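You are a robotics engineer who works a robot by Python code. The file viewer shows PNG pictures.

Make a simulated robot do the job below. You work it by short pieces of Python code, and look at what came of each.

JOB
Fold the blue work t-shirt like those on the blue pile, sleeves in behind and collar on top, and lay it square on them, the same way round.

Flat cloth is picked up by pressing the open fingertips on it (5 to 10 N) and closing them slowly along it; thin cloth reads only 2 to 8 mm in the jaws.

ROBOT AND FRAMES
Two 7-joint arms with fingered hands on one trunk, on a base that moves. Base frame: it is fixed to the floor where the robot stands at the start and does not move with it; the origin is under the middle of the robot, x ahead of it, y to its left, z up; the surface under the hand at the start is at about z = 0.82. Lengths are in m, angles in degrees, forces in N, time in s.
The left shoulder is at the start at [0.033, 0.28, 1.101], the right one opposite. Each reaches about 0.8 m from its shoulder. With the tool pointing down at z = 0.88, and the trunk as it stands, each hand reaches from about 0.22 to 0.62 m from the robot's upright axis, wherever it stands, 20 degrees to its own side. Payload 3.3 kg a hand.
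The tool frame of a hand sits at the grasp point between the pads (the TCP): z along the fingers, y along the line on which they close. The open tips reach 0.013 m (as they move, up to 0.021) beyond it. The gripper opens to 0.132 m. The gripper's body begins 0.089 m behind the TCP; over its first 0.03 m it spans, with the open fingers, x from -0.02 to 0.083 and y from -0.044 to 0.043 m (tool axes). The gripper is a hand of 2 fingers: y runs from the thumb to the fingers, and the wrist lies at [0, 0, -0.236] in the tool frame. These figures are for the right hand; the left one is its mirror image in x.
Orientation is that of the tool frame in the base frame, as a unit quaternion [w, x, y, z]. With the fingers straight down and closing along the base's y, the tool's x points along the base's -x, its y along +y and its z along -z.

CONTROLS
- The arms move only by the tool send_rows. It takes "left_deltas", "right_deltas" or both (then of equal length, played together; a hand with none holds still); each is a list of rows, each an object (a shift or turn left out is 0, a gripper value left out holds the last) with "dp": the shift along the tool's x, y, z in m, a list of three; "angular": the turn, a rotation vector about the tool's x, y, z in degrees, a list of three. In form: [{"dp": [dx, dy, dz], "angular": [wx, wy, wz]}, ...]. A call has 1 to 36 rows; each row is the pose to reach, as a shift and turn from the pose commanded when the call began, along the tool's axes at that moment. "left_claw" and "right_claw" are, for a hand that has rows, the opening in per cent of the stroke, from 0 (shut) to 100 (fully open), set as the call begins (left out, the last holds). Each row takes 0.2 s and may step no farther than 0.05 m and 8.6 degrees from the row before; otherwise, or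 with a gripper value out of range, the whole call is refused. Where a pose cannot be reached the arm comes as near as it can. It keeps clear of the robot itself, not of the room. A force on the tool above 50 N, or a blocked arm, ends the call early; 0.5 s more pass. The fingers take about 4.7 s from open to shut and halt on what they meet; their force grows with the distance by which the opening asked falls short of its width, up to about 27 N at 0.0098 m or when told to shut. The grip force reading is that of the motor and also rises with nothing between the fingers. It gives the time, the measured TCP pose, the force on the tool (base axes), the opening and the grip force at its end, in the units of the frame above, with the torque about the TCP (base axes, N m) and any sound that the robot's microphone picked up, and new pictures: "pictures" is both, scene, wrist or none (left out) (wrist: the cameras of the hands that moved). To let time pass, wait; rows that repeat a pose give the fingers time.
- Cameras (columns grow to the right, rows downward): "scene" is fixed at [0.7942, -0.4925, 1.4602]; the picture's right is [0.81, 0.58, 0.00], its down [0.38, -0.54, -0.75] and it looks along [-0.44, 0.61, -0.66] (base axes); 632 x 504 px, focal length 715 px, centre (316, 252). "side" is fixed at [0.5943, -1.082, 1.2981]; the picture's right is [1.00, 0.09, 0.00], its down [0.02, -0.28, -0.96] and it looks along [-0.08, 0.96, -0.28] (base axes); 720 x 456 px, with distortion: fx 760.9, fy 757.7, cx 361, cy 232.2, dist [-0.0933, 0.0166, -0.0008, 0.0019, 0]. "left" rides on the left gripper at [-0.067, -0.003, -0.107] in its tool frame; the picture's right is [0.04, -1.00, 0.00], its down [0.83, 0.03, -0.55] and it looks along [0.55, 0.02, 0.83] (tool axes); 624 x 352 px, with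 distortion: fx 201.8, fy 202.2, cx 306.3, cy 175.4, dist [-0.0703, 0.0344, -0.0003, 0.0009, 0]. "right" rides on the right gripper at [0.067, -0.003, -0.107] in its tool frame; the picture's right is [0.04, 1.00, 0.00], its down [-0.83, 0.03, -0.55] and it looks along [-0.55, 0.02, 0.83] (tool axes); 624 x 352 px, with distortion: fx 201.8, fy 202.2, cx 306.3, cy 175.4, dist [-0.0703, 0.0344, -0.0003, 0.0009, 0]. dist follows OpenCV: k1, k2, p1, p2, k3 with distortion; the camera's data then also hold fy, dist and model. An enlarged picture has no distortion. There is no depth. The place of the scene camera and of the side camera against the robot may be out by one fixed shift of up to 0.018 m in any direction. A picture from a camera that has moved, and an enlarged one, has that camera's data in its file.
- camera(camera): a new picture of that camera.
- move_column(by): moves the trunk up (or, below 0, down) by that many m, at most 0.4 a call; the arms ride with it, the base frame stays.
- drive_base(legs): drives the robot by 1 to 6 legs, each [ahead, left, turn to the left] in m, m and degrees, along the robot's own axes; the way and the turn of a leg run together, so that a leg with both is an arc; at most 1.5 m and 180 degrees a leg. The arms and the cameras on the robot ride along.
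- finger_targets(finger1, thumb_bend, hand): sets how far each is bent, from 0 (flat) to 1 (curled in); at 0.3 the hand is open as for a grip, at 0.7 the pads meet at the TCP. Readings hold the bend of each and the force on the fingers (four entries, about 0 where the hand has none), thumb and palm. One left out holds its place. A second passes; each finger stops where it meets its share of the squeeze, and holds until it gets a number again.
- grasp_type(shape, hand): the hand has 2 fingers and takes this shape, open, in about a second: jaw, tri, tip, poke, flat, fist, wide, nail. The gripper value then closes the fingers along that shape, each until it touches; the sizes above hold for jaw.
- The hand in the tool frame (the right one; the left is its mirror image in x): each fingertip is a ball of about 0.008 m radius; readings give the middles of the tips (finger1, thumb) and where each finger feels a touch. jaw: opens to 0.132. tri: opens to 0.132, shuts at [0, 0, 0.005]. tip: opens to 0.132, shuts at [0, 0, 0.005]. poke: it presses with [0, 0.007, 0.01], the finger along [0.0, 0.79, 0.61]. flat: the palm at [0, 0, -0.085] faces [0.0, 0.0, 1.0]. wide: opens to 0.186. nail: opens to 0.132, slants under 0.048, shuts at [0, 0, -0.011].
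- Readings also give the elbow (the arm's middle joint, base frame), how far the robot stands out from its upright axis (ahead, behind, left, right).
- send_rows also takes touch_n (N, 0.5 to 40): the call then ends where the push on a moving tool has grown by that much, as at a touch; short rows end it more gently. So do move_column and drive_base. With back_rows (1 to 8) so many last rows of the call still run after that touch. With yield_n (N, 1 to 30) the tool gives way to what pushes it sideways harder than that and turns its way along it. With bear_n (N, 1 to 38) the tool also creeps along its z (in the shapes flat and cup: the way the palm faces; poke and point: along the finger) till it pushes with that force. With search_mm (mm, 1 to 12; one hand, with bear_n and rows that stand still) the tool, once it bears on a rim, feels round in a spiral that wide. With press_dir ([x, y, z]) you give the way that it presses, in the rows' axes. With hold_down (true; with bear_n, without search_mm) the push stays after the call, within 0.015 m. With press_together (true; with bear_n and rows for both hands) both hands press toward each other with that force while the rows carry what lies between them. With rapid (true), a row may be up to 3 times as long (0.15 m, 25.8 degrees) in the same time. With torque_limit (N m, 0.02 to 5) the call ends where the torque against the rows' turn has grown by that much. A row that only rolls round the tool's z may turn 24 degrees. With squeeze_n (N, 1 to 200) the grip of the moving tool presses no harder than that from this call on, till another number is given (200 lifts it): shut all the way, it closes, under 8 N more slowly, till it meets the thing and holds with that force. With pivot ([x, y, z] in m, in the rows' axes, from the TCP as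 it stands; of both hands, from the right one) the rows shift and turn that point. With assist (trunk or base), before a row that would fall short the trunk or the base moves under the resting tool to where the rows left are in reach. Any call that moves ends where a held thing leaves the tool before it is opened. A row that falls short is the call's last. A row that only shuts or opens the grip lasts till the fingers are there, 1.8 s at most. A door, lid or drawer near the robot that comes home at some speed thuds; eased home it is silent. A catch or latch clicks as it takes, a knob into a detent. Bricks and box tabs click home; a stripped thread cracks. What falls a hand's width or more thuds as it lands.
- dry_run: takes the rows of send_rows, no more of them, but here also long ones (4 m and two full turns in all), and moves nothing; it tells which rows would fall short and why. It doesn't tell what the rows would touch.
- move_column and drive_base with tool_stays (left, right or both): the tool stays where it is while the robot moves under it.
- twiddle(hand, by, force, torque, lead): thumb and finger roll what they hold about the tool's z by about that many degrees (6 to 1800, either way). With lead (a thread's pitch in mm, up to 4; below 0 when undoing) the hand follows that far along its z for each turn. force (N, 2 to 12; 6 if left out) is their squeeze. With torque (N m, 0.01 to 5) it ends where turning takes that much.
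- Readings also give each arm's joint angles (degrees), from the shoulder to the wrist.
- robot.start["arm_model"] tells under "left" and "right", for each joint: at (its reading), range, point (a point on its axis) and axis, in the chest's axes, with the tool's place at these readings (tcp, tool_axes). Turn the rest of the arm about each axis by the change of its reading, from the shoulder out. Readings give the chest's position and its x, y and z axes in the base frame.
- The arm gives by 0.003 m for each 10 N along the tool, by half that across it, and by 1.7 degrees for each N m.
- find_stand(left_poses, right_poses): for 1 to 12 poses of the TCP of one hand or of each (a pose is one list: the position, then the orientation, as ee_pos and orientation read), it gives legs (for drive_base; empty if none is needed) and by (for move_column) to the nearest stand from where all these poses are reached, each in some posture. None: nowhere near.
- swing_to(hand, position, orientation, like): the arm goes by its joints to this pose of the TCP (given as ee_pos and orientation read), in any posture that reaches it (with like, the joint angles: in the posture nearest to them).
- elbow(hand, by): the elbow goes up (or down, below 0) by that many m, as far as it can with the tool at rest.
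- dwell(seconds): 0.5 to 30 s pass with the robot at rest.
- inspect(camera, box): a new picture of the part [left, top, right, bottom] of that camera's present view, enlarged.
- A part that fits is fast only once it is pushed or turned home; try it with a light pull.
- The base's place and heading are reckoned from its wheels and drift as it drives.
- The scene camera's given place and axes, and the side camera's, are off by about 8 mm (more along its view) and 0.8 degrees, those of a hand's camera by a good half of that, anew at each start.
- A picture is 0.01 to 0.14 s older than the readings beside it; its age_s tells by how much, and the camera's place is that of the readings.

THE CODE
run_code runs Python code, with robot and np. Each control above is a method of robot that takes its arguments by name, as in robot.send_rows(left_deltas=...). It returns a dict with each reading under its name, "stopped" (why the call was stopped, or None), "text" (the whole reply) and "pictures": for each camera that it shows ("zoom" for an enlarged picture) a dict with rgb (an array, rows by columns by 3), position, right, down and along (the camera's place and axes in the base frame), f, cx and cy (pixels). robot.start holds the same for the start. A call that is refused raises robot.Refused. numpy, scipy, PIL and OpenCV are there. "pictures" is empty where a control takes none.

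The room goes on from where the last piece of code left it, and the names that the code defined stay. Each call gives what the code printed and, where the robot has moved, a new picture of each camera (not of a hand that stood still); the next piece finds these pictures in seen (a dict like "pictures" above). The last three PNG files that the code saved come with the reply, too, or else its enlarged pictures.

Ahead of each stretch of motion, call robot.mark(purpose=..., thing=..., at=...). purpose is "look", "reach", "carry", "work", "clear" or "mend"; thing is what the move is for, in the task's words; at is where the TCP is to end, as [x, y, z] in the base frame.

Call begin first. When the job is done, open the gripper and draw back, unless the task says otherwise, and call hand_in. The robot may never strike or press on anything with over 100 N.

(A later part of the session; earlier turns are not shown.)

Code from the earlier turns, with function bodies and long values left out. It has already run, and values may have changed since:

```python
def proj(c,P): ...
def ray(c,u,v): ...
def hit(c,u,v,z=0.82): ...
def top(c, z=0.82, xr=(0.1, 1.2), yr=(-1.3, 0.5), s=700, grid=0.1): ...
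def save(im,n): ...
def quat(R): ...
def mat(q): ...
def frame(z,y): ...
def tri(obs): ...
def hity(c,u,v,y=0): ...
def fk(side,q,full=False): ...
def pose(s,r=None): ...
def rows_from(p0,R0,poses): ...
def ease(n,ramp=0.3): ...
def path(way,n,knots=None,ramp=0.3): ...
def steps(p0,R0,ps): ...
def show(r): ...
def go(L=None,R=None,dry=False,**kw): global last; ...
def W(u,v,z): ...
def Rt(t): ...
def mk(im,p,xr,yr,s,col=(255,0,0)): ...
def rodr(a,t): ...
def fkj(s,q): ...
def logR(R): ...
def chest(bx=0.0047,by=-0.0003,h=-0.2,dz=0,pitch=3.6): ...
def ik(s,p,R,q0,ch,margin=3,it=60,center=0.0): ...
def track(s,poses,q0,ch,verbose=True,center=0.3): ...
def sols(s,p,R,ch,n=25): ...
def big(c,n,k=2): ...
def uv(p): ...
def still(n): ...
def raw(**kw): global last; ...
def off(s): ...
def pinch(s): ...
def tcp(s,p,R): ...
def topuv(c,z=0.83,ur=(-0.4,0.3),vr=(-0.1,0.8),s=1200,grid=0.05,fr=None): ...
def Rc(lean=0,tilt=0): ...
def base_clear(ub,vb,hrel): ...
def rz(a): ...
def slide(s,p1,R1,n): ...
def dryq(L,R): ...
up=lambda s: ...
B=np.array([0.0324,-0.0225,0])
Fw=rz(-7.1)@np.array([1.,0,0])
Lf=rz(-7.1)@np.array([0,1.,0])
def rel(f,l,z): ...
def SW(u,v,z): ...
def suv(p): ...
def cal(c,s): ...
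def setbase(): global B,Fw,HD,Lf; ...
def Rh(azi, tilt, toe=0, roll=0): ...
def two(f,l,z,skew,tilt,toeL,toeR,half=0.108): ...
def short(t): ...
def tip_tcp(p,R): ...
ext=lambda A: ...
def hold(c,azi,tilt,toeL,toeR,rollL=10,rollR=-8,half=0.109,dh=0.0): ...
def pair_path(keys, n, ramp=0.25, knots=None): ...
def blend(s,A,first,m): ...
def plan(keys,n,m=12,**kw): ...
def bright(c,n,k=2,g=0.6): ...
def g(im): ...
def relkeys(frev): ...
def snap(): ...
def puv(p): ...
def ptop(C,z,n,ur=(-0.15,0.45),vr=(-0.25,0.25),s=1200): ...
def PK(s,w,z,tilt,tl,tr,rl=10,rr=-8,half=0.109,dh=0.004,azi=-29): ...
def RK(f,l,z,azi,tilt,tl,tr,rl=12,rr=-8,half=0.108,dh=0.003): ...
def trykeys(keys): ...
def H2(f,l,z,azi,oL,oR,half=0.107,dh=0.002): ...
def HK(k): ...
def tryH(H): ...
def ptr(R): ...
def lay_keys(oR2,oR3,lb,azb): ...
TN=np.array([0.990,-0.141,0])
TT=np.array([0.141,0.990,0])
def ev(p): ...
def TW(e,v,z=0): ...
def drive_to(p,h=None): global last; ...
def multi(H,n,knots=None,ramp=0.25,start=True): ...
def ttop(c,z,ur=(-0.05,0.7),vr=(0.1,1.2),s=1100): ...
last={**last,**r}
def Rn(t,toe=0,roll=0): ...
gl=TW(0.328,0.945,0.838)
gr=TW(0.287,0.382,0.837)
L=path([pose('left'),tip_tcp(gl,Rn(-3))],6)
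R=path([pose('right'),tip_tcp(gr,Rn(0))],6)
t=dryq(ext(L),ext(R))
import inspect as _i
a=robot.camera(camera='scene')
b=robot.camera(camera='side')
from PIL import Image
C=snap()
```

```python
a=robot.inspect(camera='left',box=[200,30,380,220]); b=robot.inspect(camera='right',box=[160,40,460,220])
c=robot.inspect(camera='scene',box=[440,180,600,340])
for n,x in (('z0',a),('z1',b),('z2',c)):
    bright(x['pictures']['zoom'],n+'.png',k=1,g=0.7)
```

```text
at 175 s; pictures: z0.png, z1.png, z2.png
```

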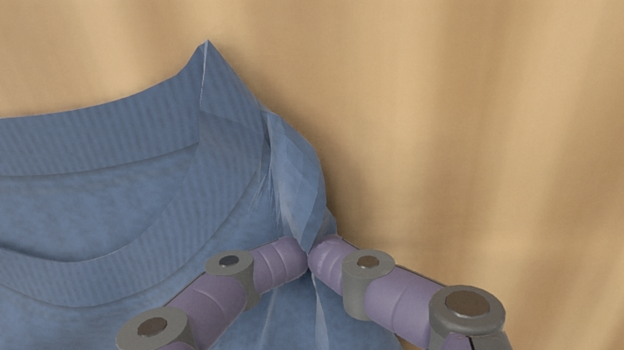

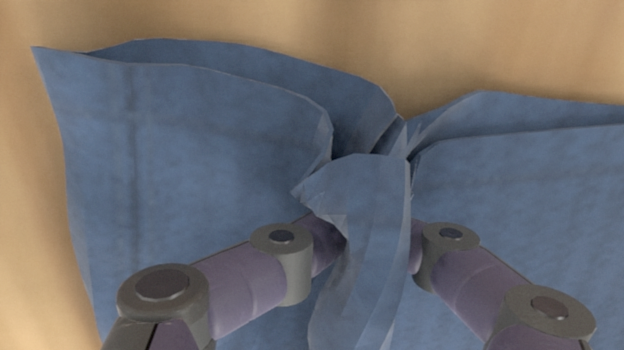

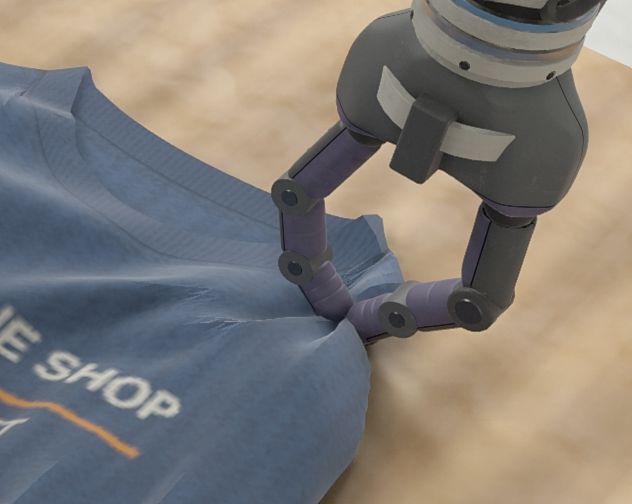

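```python
print(tcp('left',pinch('left'),pose('left')[1]))
print(pose('left'))
setbase(); print(B,Fw,Lf,HD)
def K2(e,z,t,vl=0.958,vr=0.365,toeL=0,toeR=0,de=0):
    RL=Rn(t,toeL); RR=Rn(t,toeR)
    a=tcp('left',TW(e+de/2,vl,z),RL); b=tcp('right',TW(e-de/2,vr,z),RR)
    a=a if isinstance(a,tuple) else (a,RL); b=b if isinstance(b,tuple) else (b,RR)
    return (a,b)
H=[K2(0.295,0.90,3,0.949,0.377,de=0.035),K2(0.30,0.98,14,0.955,0.369,de=0.02),K2(0.33,1.10,35),K2(0.39,1.25,62),K2(0.47,1.37,82)]
L,R=multi(H,26)
print(len(L),L[-1])
print(dryq(L,R))
```

```text
(array([0.6667, 0.199 , 0.8336]), array([[-0.13838705, -0.98879219, -0.05602705],
       [-0.99037673,  0.13806694,  0.00956325],
       [-0.00172058,  0.05681132, -0.99838345]]))
(array([0.6667, 0.199 , 0.8336]), array([[-0.13838705, -0.98879219, -0.05602705],
       [-0.99037673,  0.13806694,  0.00956325],
       [-0.00172058,  0.05681132, -0.99838345]]))
[ 0.1239 -0.0176  0.    ] [ 0.99144486 -0.13052619  0.        ] [0.13052619 0.99144486 0.        ] -7.5
26 (array([0.80983606, 0.19263116, 1.38078911]), array([[-0.14090123, -0.13778466,  0.98038882],
       [-0.99002366,  0.01960966, -0.13952999],
       [ 0.        , -0.99026807, -0.1391731 ]]))
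every row is in reach
at 178 s; pictures: scene, side
```

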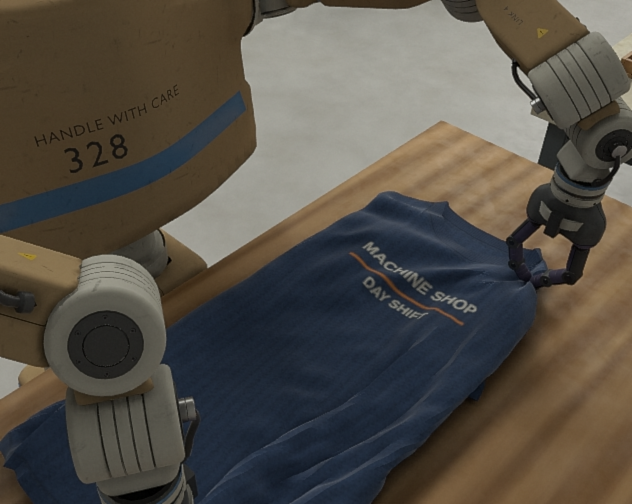

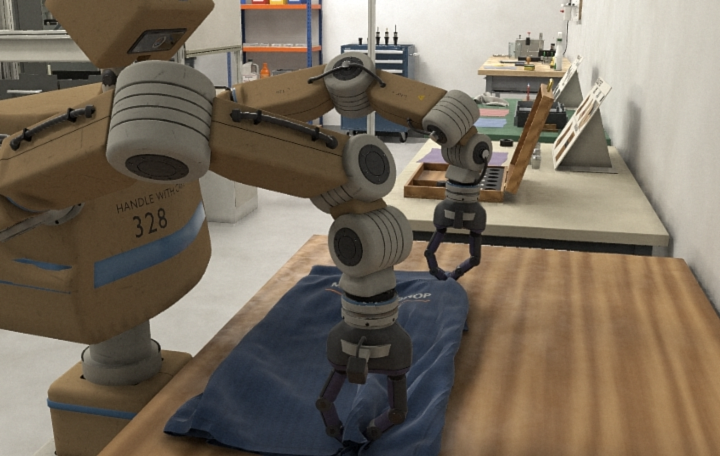

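```python
H=[K2(0.295,0.90,3,0.949,0.377,de=0.035),K2(0.30,0.99,15,0.954,0.370,de=0.02)]
L,R=multi(H,9)
robot.mark(purpose='mend',thing='blue work t-shirt',at=[float(x) for x in L[-1][0]])
r=go(L,R)
```

```text
t 181.5 stopped None
left [0.6617, 0.2093, 0.9916] z [ 0.26 -0.04 -0.97] F [0.0, -0.8, -0.6] w 0.0083 g 27.0 tips [[-0.0003, 0.0178, 0.0033], [-0.0007, 0.0029, 0.0022]] q [137.3, 28.3, -123.8, 84.6, -72.9, 26.7, -37.8]
right [0.5622, -0.3661, 0.9935] z [ 0.25 -0.04 -0.97] F [0.5, 1.0, -0.4] w 0.0108 g 27.4 tips [[0.0004, 0.022, 0.0032], [-0.0001, 0.0041, 0.0026]] q [139.8, 30.3, -122.2, 92.8, -73.7, 25.6, -31.1]
base [0.1239, -0.0176, -7.5] chest [0.1406, -0.0207, 1.0996] [0.9895, -0.1295, -0.0646]
at 182 s; pictures: scene, right, left, side
```

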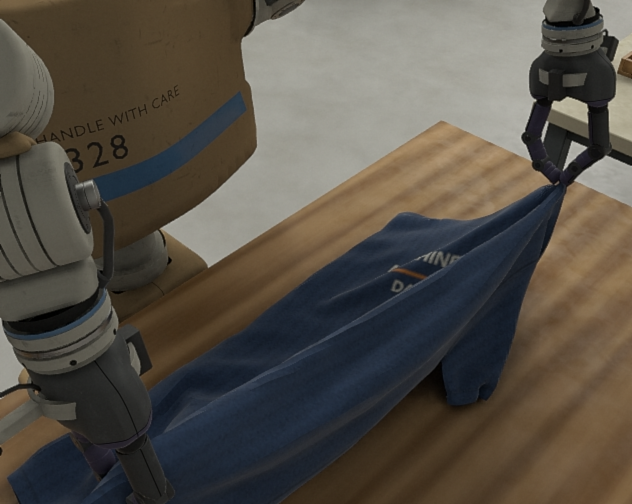

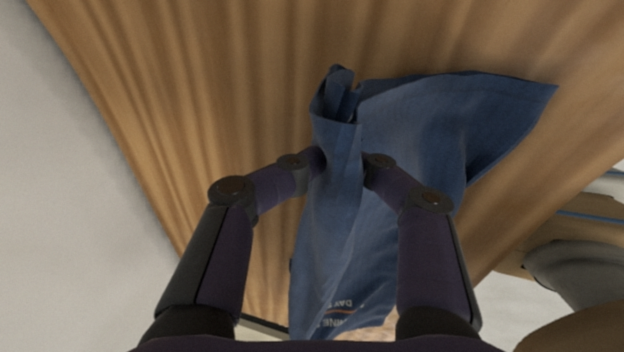

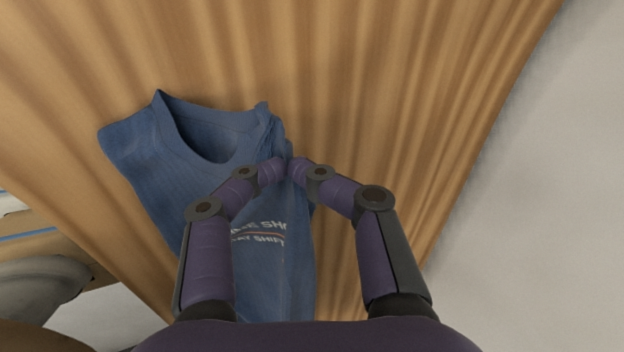

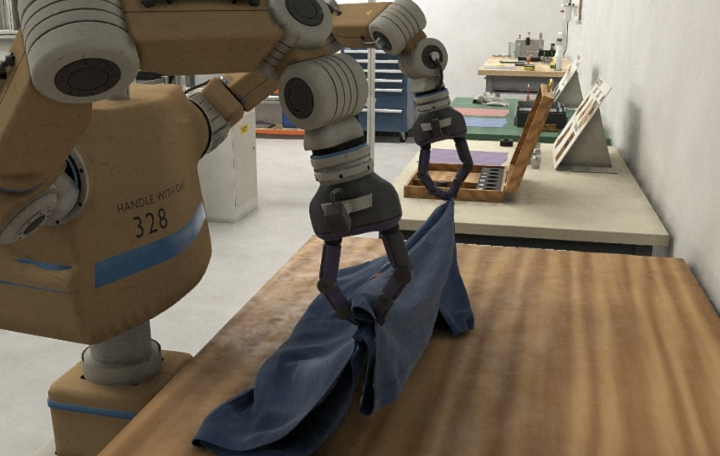

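```python
H=[K2(0.33,1.11,36,0.956,0.366),K2(0.39,1.25,62,0.957,0.364),K2(0.47,1.37,82,0.957,0.364)]
L,R=multi(H,20)
print(dryq(L,R))
robot.mark(purpose='mend',thing='blue work t-shirt',at=[float(x) for x in L[-1][0]])
r=go(L,R)
```

```text
every row is in reach
t 186.3 stopped stopped in row 20 (left hand): the held thing left the tool; the commanded pose is now the measured one
left [0.8094, 0.1908, 1.3802] z [ 0.98 -0.14 -0.14] F [-0.2, -0.2, 0.0] w 0.0046 g 0.1 tips [[0.0005, 0.0162, 0.004], [0.0002, 0.0035, 0.0036]] q [149.9, 25.4, -114.3, 60.4, -47.8, -3.6, -51.7]
right [0.7256, -0.3969, 1.3828] z [ 0.98 -0.14 -0.14] F [2.5, -0.1, -2.8] w 0.0103 g 27.6 tips [[0.0004, 0.022, 0.0032], [-0.0001, 0.0041, 0.0026]] q [150.5, 25.4, -113.0, 61.7, -50.3, -5.8, -50.7]
base [0.1239, -0.0176, -7.5] chest [0.1406, -0.0207, 1.0994] [0.9895, -0.1295, -0.0646]
at 186 s; pictures: scene, right, left, side
```

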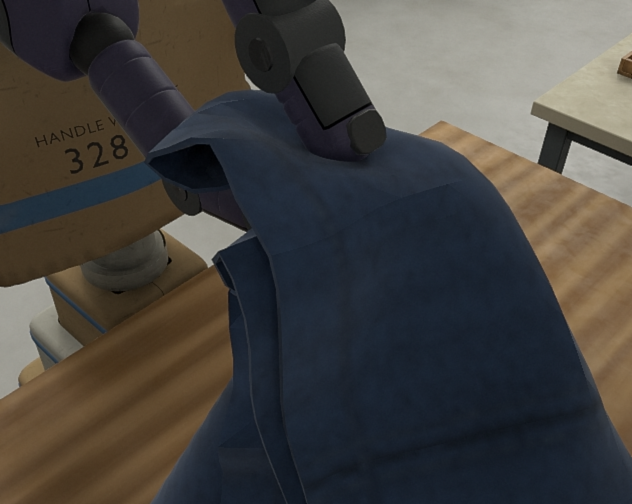

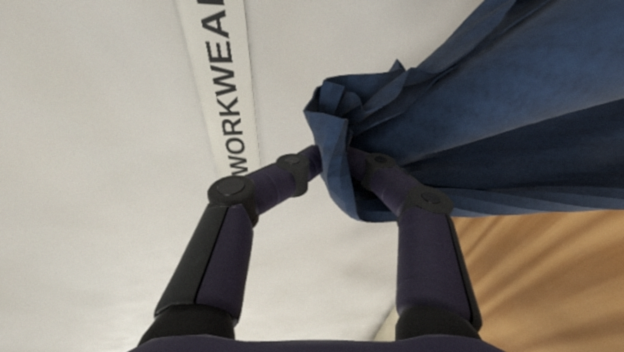

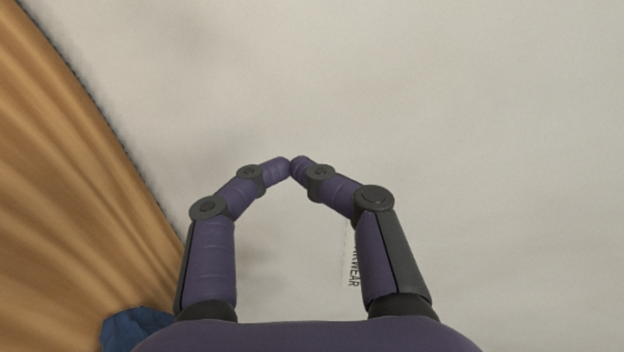

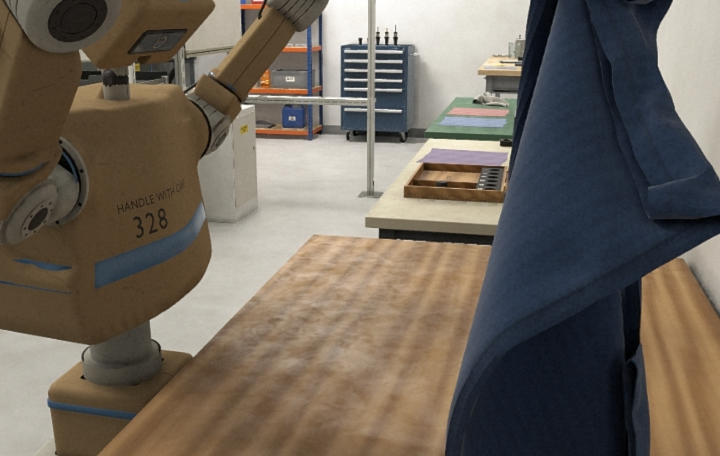

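```python
a=robot.camera(camera='scene'); b=robot.camera(camera='side')
C=snap()
bright(b['pictures']['side'],'s1.png',k=1,g=0.7)
bright(C['left'],'l.png',k=2,g=0.7); bright(C['right'],'r.png',k=2,g=0.7)
print(a.get('t'))
```

```text
None
at 189 s; pictures: s1.png, l.png, r.png
```

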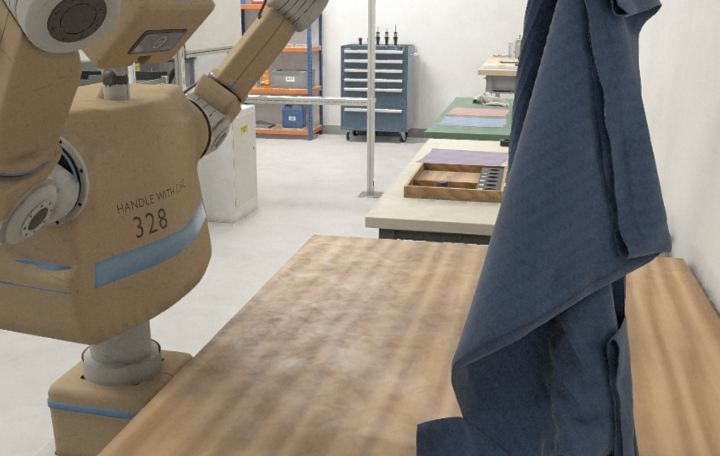

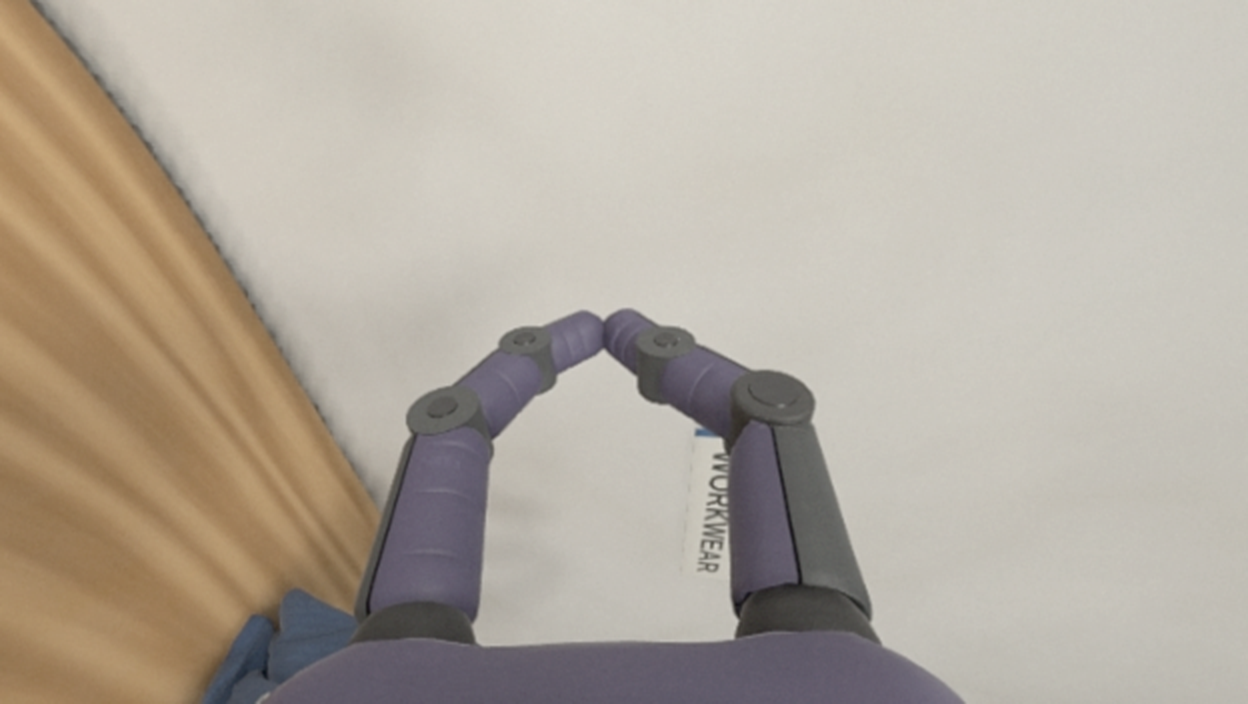

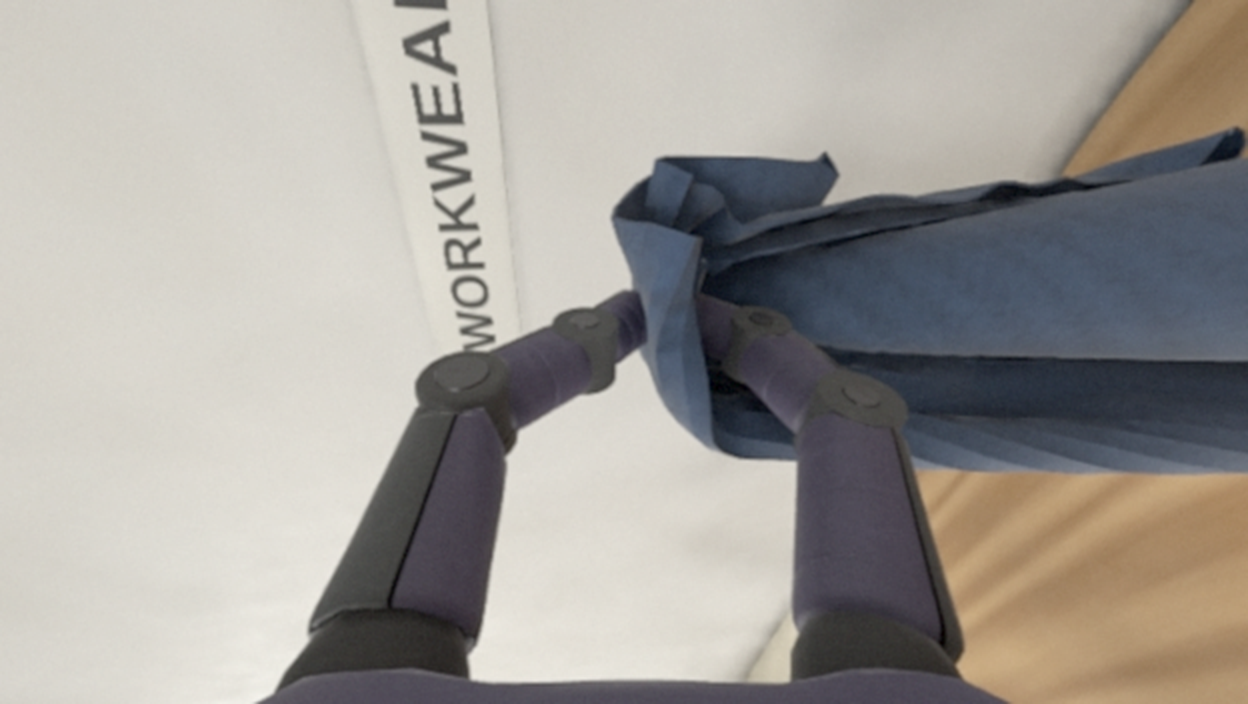

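```python
sd=b['pictures']['side']
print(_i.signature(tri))
try:
    P=tri([(sd,670,250),(C['right'],620,68)])
    print(P)
except Exception as ex: print('err',ex)
for ro in (20,-20):
    print(ro,Rn(15,0,ro)[:,2])
```

```text
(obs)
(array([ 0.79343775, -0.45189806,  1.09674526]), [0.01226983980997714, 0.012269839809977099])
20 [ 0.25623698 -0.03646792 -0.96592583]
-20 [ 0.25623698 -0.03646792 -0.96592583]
at 189 s; pictures: none, as the robot has not moved
```

```python
for to in (20,-20):
    Rr=Rn(15,to); print(to,Rr[:,2]@TN if len(TN)==3 else Rr[:2,2]@TN, Rr[:len(TT),2]@TT, Rr[2,2])
RL=Rn(20,-22)
pl=TW(0.42,0.70,1.02)
L=path([pose('left'),(TW(0.43,0.86,1.20),Rn(50,-10)),(pl,RL)],18)
print(len(L),dryq(L,None))
```

```text
20 0.24324261879886014 -0.34199229988379887 -0.9076733711903687
-20 0.2431734512992681 0.34204148485693997 -0.9076733711903687
18 left hand would fall short: row 14, 15, 16, 17, 18 (row 14: the arm would meet the robot's body; short by 0.033 m and 4.0 degrees; no clear posture reaches the last pose
at 189 s; pictures: scene, left, side
```

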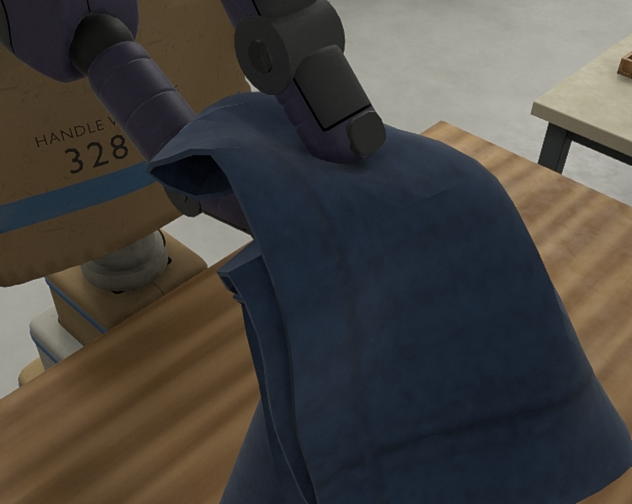

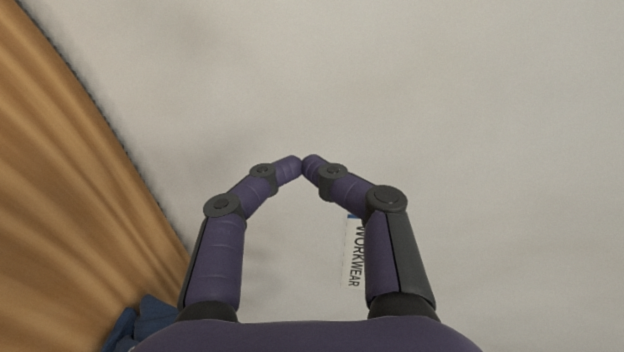

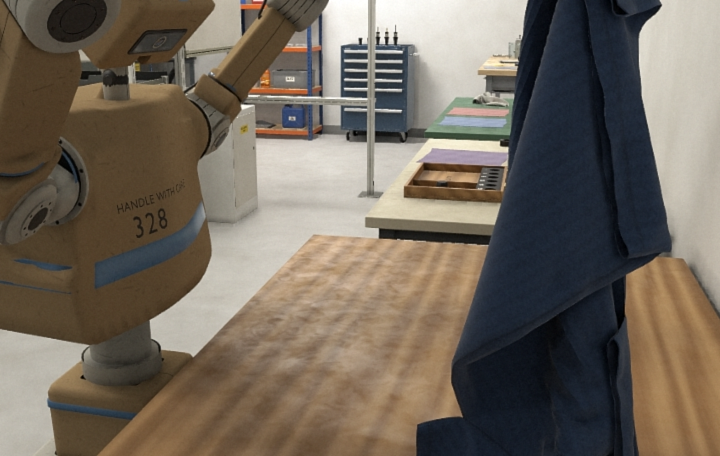

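```python
RL=Rn(25,28)
pl=TW(0.40,0.70,1.03)
L=path([pose('left'),(TW(0.43,0.85,1.21),Rn(54,14)),(pl,RL)],18)
t=dryq(L,None); print(len(L),t)
if 'every' in t:
    robot.mark(purpose='mend',thing='blue work t-shirt',at=[float(x) for x in pl])
    r=go(L,None,left_claw=45)
    C=snap(); bright(C['left'],'l.png',k=2,g=0.7)
```

```text
18 every row is in reach
t 193.8 stopped None
left [0.7051, -0.0527, 1.0308] z [ 0.31 -0.52 -0.8 ] F [0.0, -0.2, 0.1] w 0.0605 g 0.0 tips [[-0.0001, 0.0381, 0.005], [0.0003, -0.0387, 0.0044]] q [122.2, 9.8, -103.8, 61.2, -55.8, 25.6, -31.4]
right [0.7256, -0.398, 1.3823] z [ 0.98 -0.14 -0.14] F [2.0, -0.5, -3.0] w 0.0103 g 26.9 tips [[0.0004, 0.022, 0.0032], [-0.0001, 0.0041, 0.0026]] q [150.5, 25.5, -113.0, 61.9, -50.3, -5.8, -50.7]
base [0.1239, -0.0176, -7.5] chest [0.1409, -0.0215, 1.0993] [0.9894, -0.1295, -0.065]
at 194 s; pictures: scene, left, side, l.png
```

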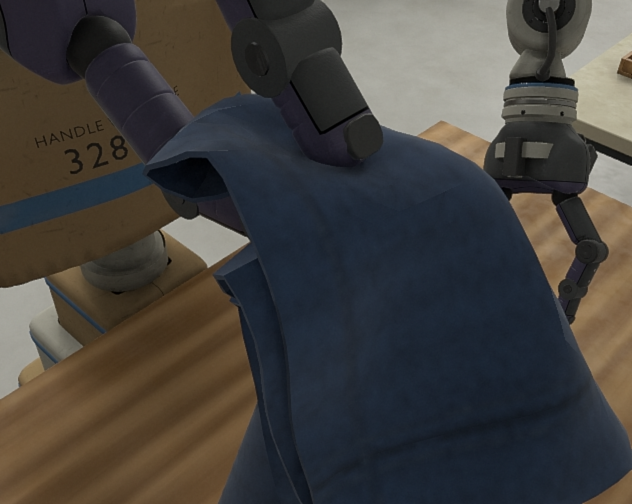

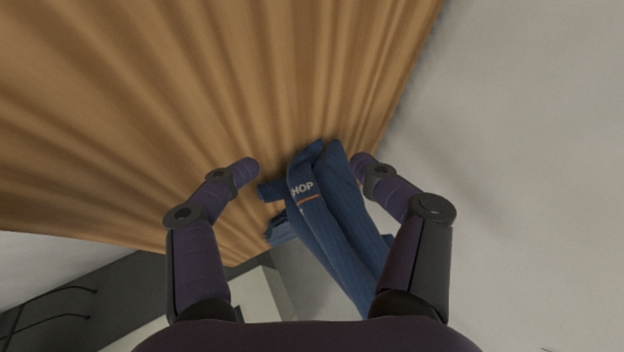

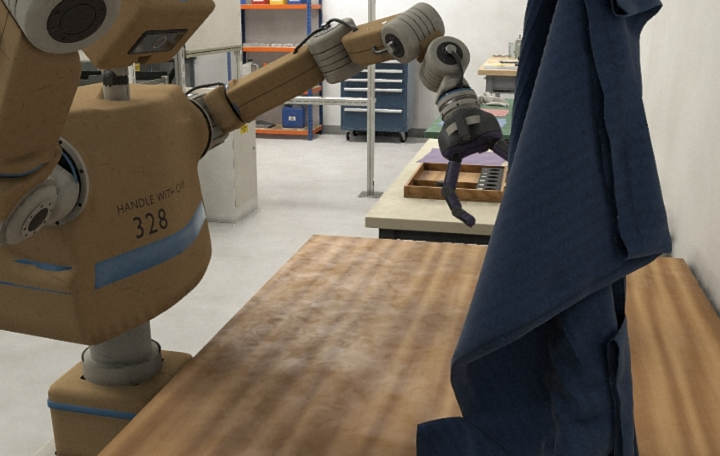

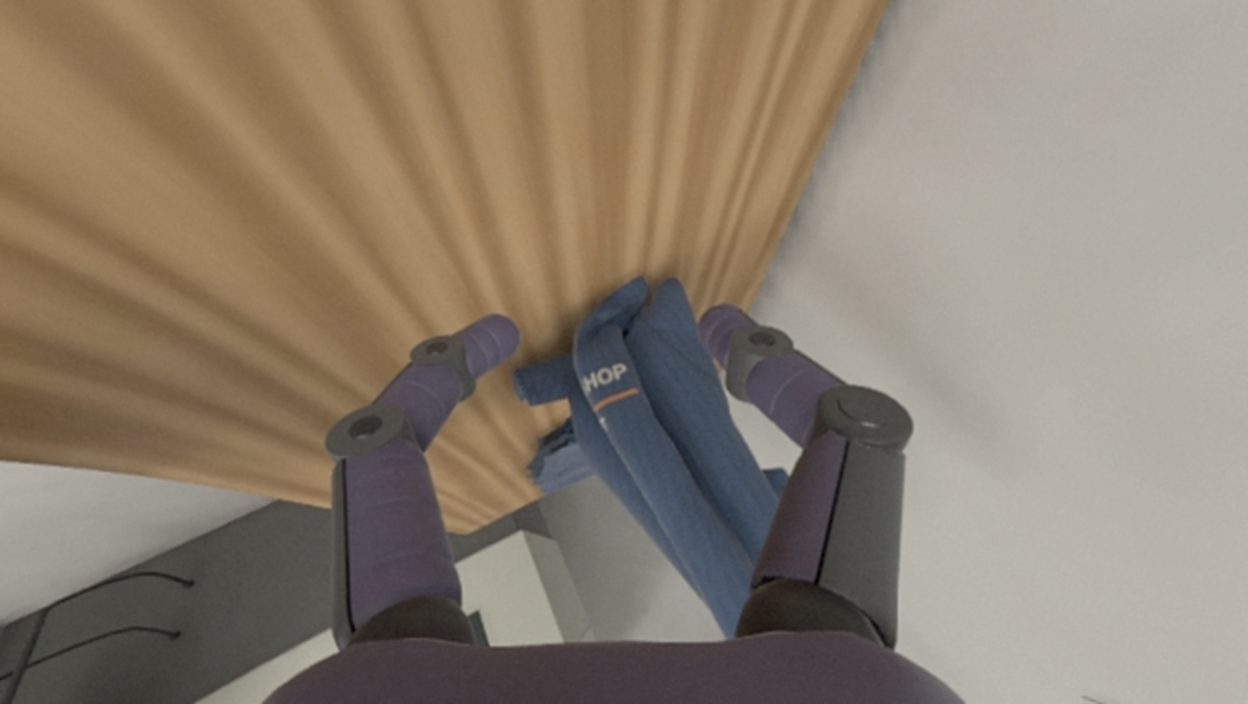

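```python
a=robot.inspect(camera='left',box=[245,120,375,230]); z=a['pictures']['zoom']
bright(z,'z0.png',k=2,g=0.7)
a=robot.inspect(camera='left',box=[280,130,350,190]); z1=a['pictures']['zoom']
bright(z1,'z1.png',k=2,g=0.7)
for uv in [(321,139),(336,140),(300,160),(258,188)]:
    print(uv,ev(hit(C['left'],*uv,z=0.825)))
```

```text
(321, 139) [0.5334 0.4284 0.825 ]
(336, 140) [0.5783 0.3981 0.825 ]
(300, 160) [0.4736 0.3785 0.825 ]
(258, 188) [0.3462 0.334  0.825 ]
at 194 s; pictures: z0.png, z1.png
```

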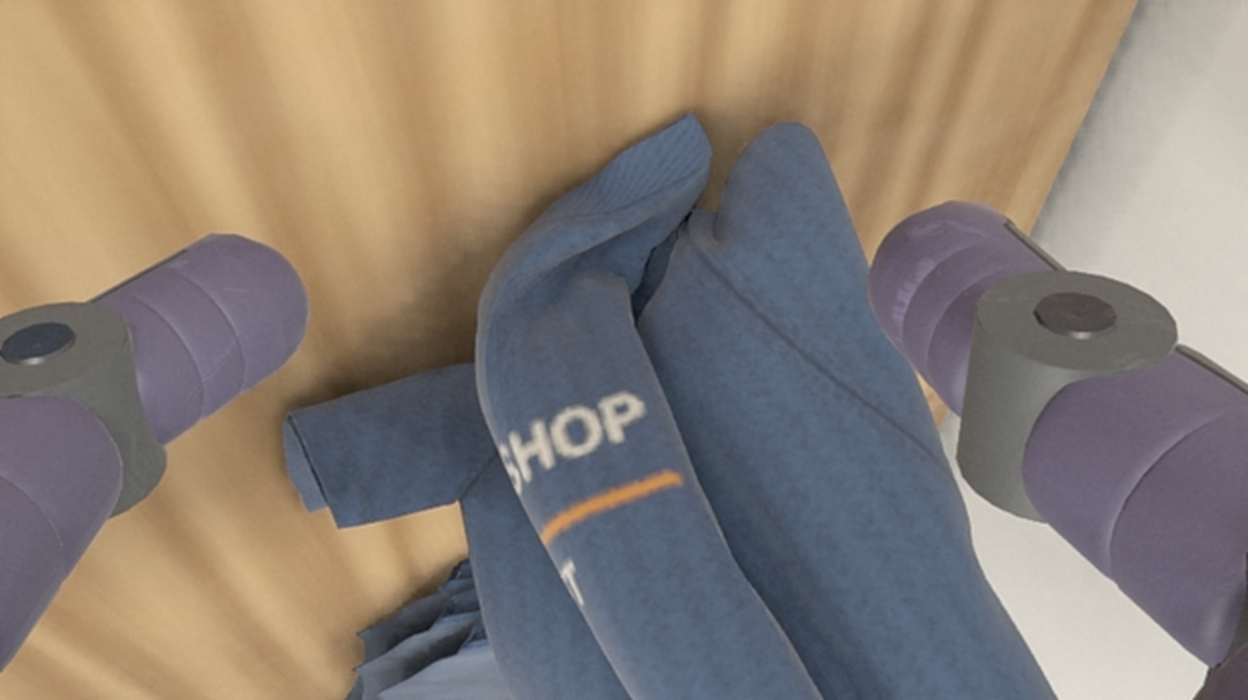

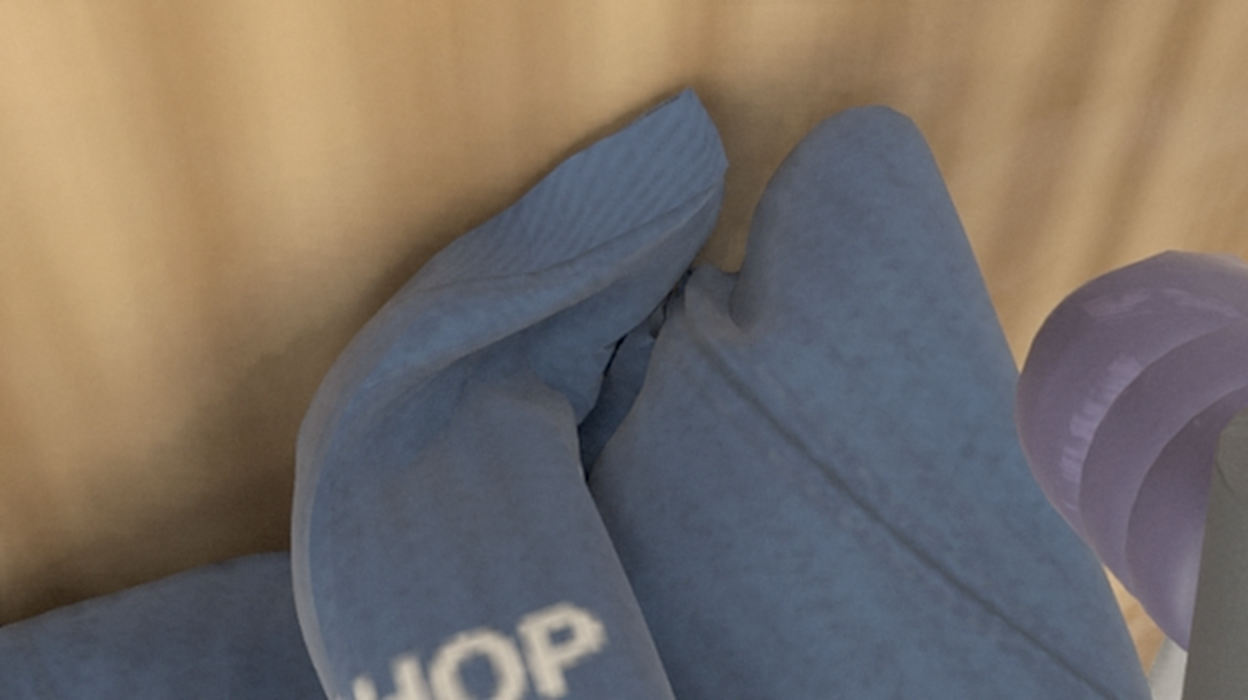

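```python
def PR(e,v,z,t,toe=0,s='right',roll=0):
    return tcp(s,TW(e,v,z),Rn(t,toe,roll))
for (e,v,z,t,toe) in [(0.33,0.66,1.57,95,-20),(0.33,0.70,1.57,95,-25),(0.33,0.66,1.57,90,-10),(0.36,0.66,1.57,100,-15)]:
    R=path([pose('right'),PR(0.43,0.42,1.50,90,toe*0.3),PR(e,v,z,t,toe)],16)
    L=path([pose('left'),(TW(0.34,0.86,1.02),Rn(18,28)),(TW(0.31,0.98,1.0),Rn(12,28))],16)
    print((e,v,z,t,toe),dryq(L,R))
```

```text
(0.33, 0.66, 1.57, 95, -20) right hand would fall short: row 14, 15, 16 (row 14: the arm would meet the robot's body; short by 0.003 m and 0.0 degrees; the last pose is in reach with the trunk moved
(0.33, 0.7, 1.57, 95, -25) right hand would fall short: row 13, 14, 15, 16 (row 13: joint 7 at its end (1 is at the shoulder); short by 0.024 m and 1.0 degrees; the last pose is in reach with the t
(0.33, 0.66, 1.57, 90, -10) right hand would fall short: row 11, 12, 13, 14, 15, 16 (row 11: the arm is stretched; short by 0.01 m and 0.0 degrees; the last pose is in reach with the trunk moved by 
(0.36, 0.66, 1.57, 100, -15) right hand would fall short: row 14, 15, 16 (row 14: the arm would meet the robot's body; short by 0.014 m and 1.0 degrees; the last pose is in reach with the trunk moved
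at 194 s; pictures: scene, side
```

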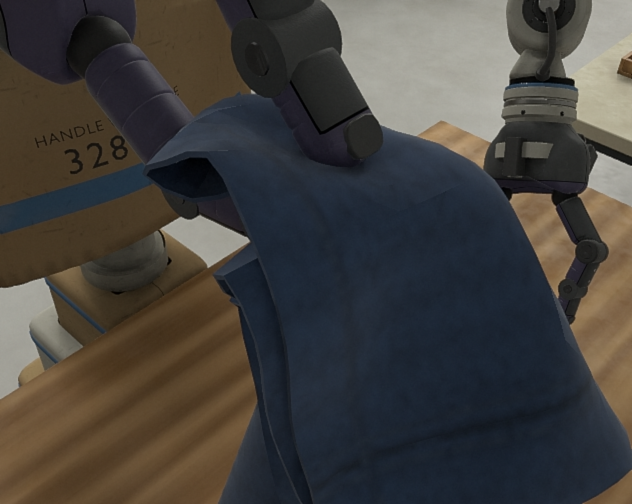

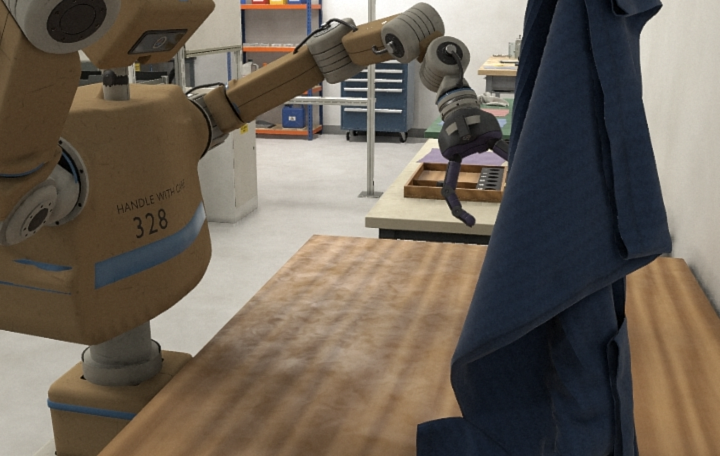

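```python
for (e,v,z,t,toe) in [(0.31,0.63,1.56,95,-22),(0.30,0.65,1.55,95,-25),(0.28,0.65,1.555,100,-25),(0.31,0.64,1.55,100,-22),(0.30,0.66,1.55,105,-28)]:
    R=path([pose('right'),PR(0.42,0.42,1.50,90,toe*0.3),PR(e,v,z,t,toe)],16)
    L=path([pose('left'),(TW(0.34,0.86,1.02),Rn(18,28)),(TW(0.31,0.96,1.0),Rn(12,28))],16)
    print((e,v,z,t,toe),dryq(L,R))
```

```text
(0.31, 0.63, 1.56, 95, -22) every row is in reach
(0.3, 0.65, 1.55, 95, -25) every row is in reach
(0.28, 0.65, 1.555, 100, -25) every row is in reach
(0.31, 0.64, 1.55, 100, -22) every row is in reach
(0.3, 0.66, 1.55, 105, -28) every row is in reach
at 194 s; pictures: scene, side
```

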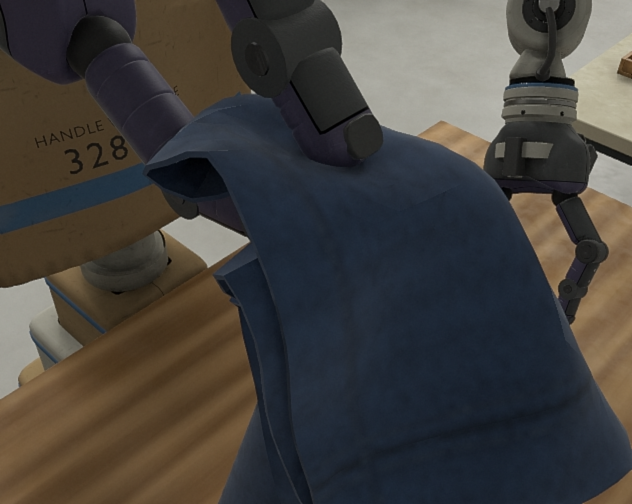

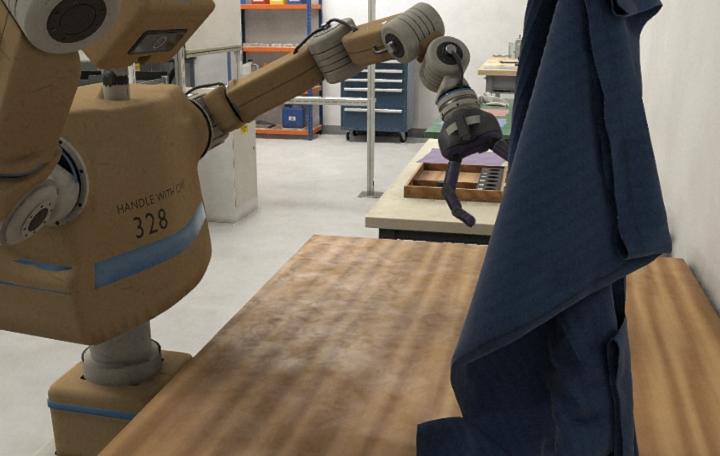

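```python
R=path([pose('right'),PR(0.43,0.41,1.50,90,-6),PR(0.30,0.645,1.555,97,-25)],18)
L=path([pose('left'),(TW(0.35,0.80,1.01),Rn(18,30)),(TW(0.30,0.88,0.97),Rn(12,32))],18)
t=dryq(L,R); print(t)
if 'every' in t:
    robot.mark(purpose='mend',thing='blue work t-shirt',at=[float(x) for x in R[-1][0]])
    r=go(L,R)
```

```text
every row is in reach
t 198.6 stopped None
left [0.6311, 0.139, 0.9694] z [ 0.1  -0.55 -0.83] F [0.2, -0.2, 0.0] w 0.0605 g 0.1 tips [[-0.0001, 0.0381, 0.005], [0.0003, -0.0387, 0.0044]] q [120.8, 45.8, -104.6, 89.8, -61.5, 32.8, -38.2]
right [0.5929, -0.0923, 1.5677] z [0.95 0.29 0.11] F [1.6, -0.5, -4.6] w 0.0103 g 26.6 tips [[0.0004, 0.022, 0.0032], [-0.0001, 0.0041, 0.0026]] q [165.7, -1.6, -98.3, 40.4, -50.1, 7.9, -48.9]
base [0.1239, -0.0176, -7.5] chest [0.14, -0.0192, 1.1001] [0.9895, -0.1296, -0.0637]
at 199 s; pictures: scene, right, left, side
```

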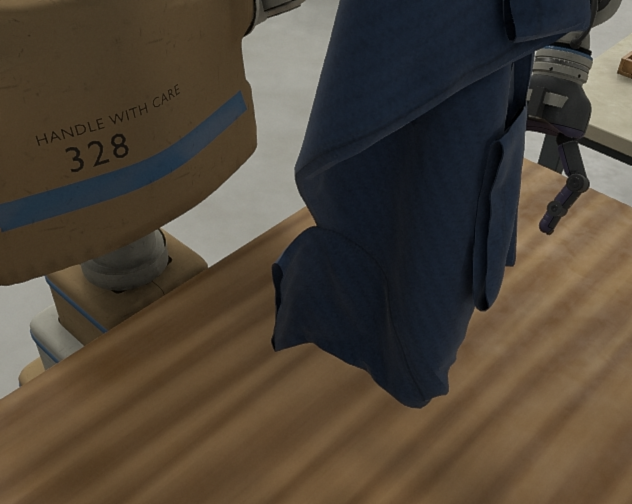

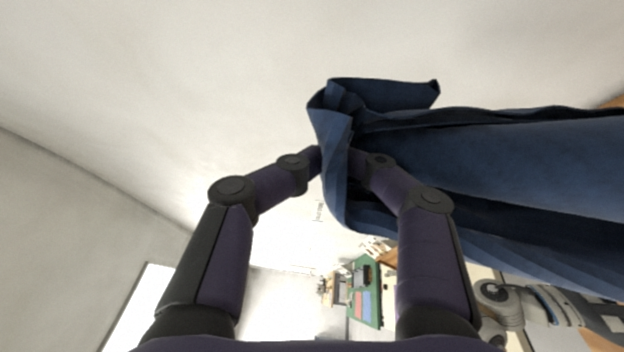

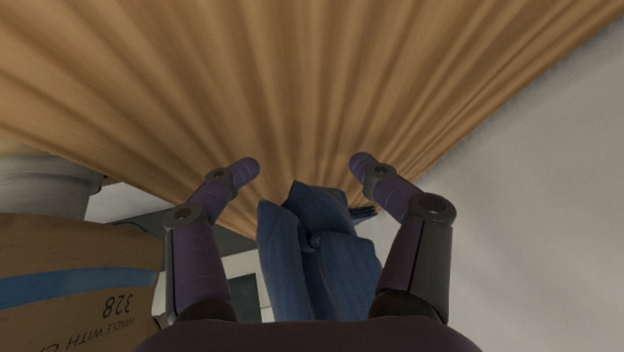

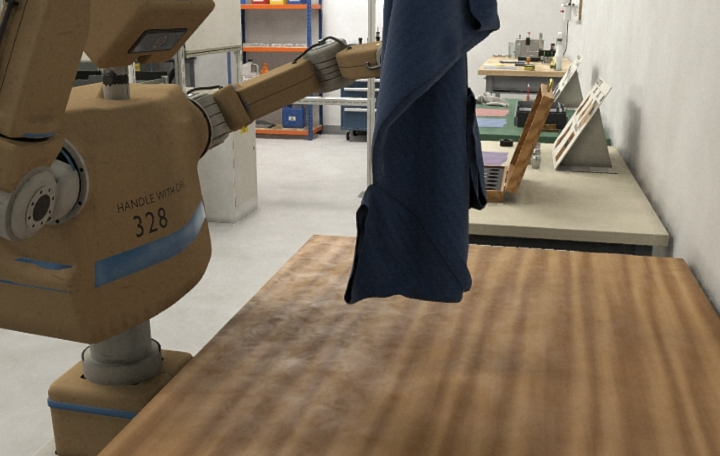

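```python
a=robot.inspect(camera='left',box=[225,160,415,330]); z=a['pictures']['zoom']
bright(z,'z0.png',k=2,g=0.6)
a=robot.inspect(camera='scene',box=[250,100,560,430]); z1=a['pictures']['zoom']
bright(z1,'z1.png',k=2,g=0.55)
a=robot.inspect(camera='side',box=[300,0,540,320]); z2=a['pictures']['zoom']
bright(z2,'z2.png',k=2,g=0.55)
```

```text
at 200 s; pictures: z0.png, z1.png, z2.png
```

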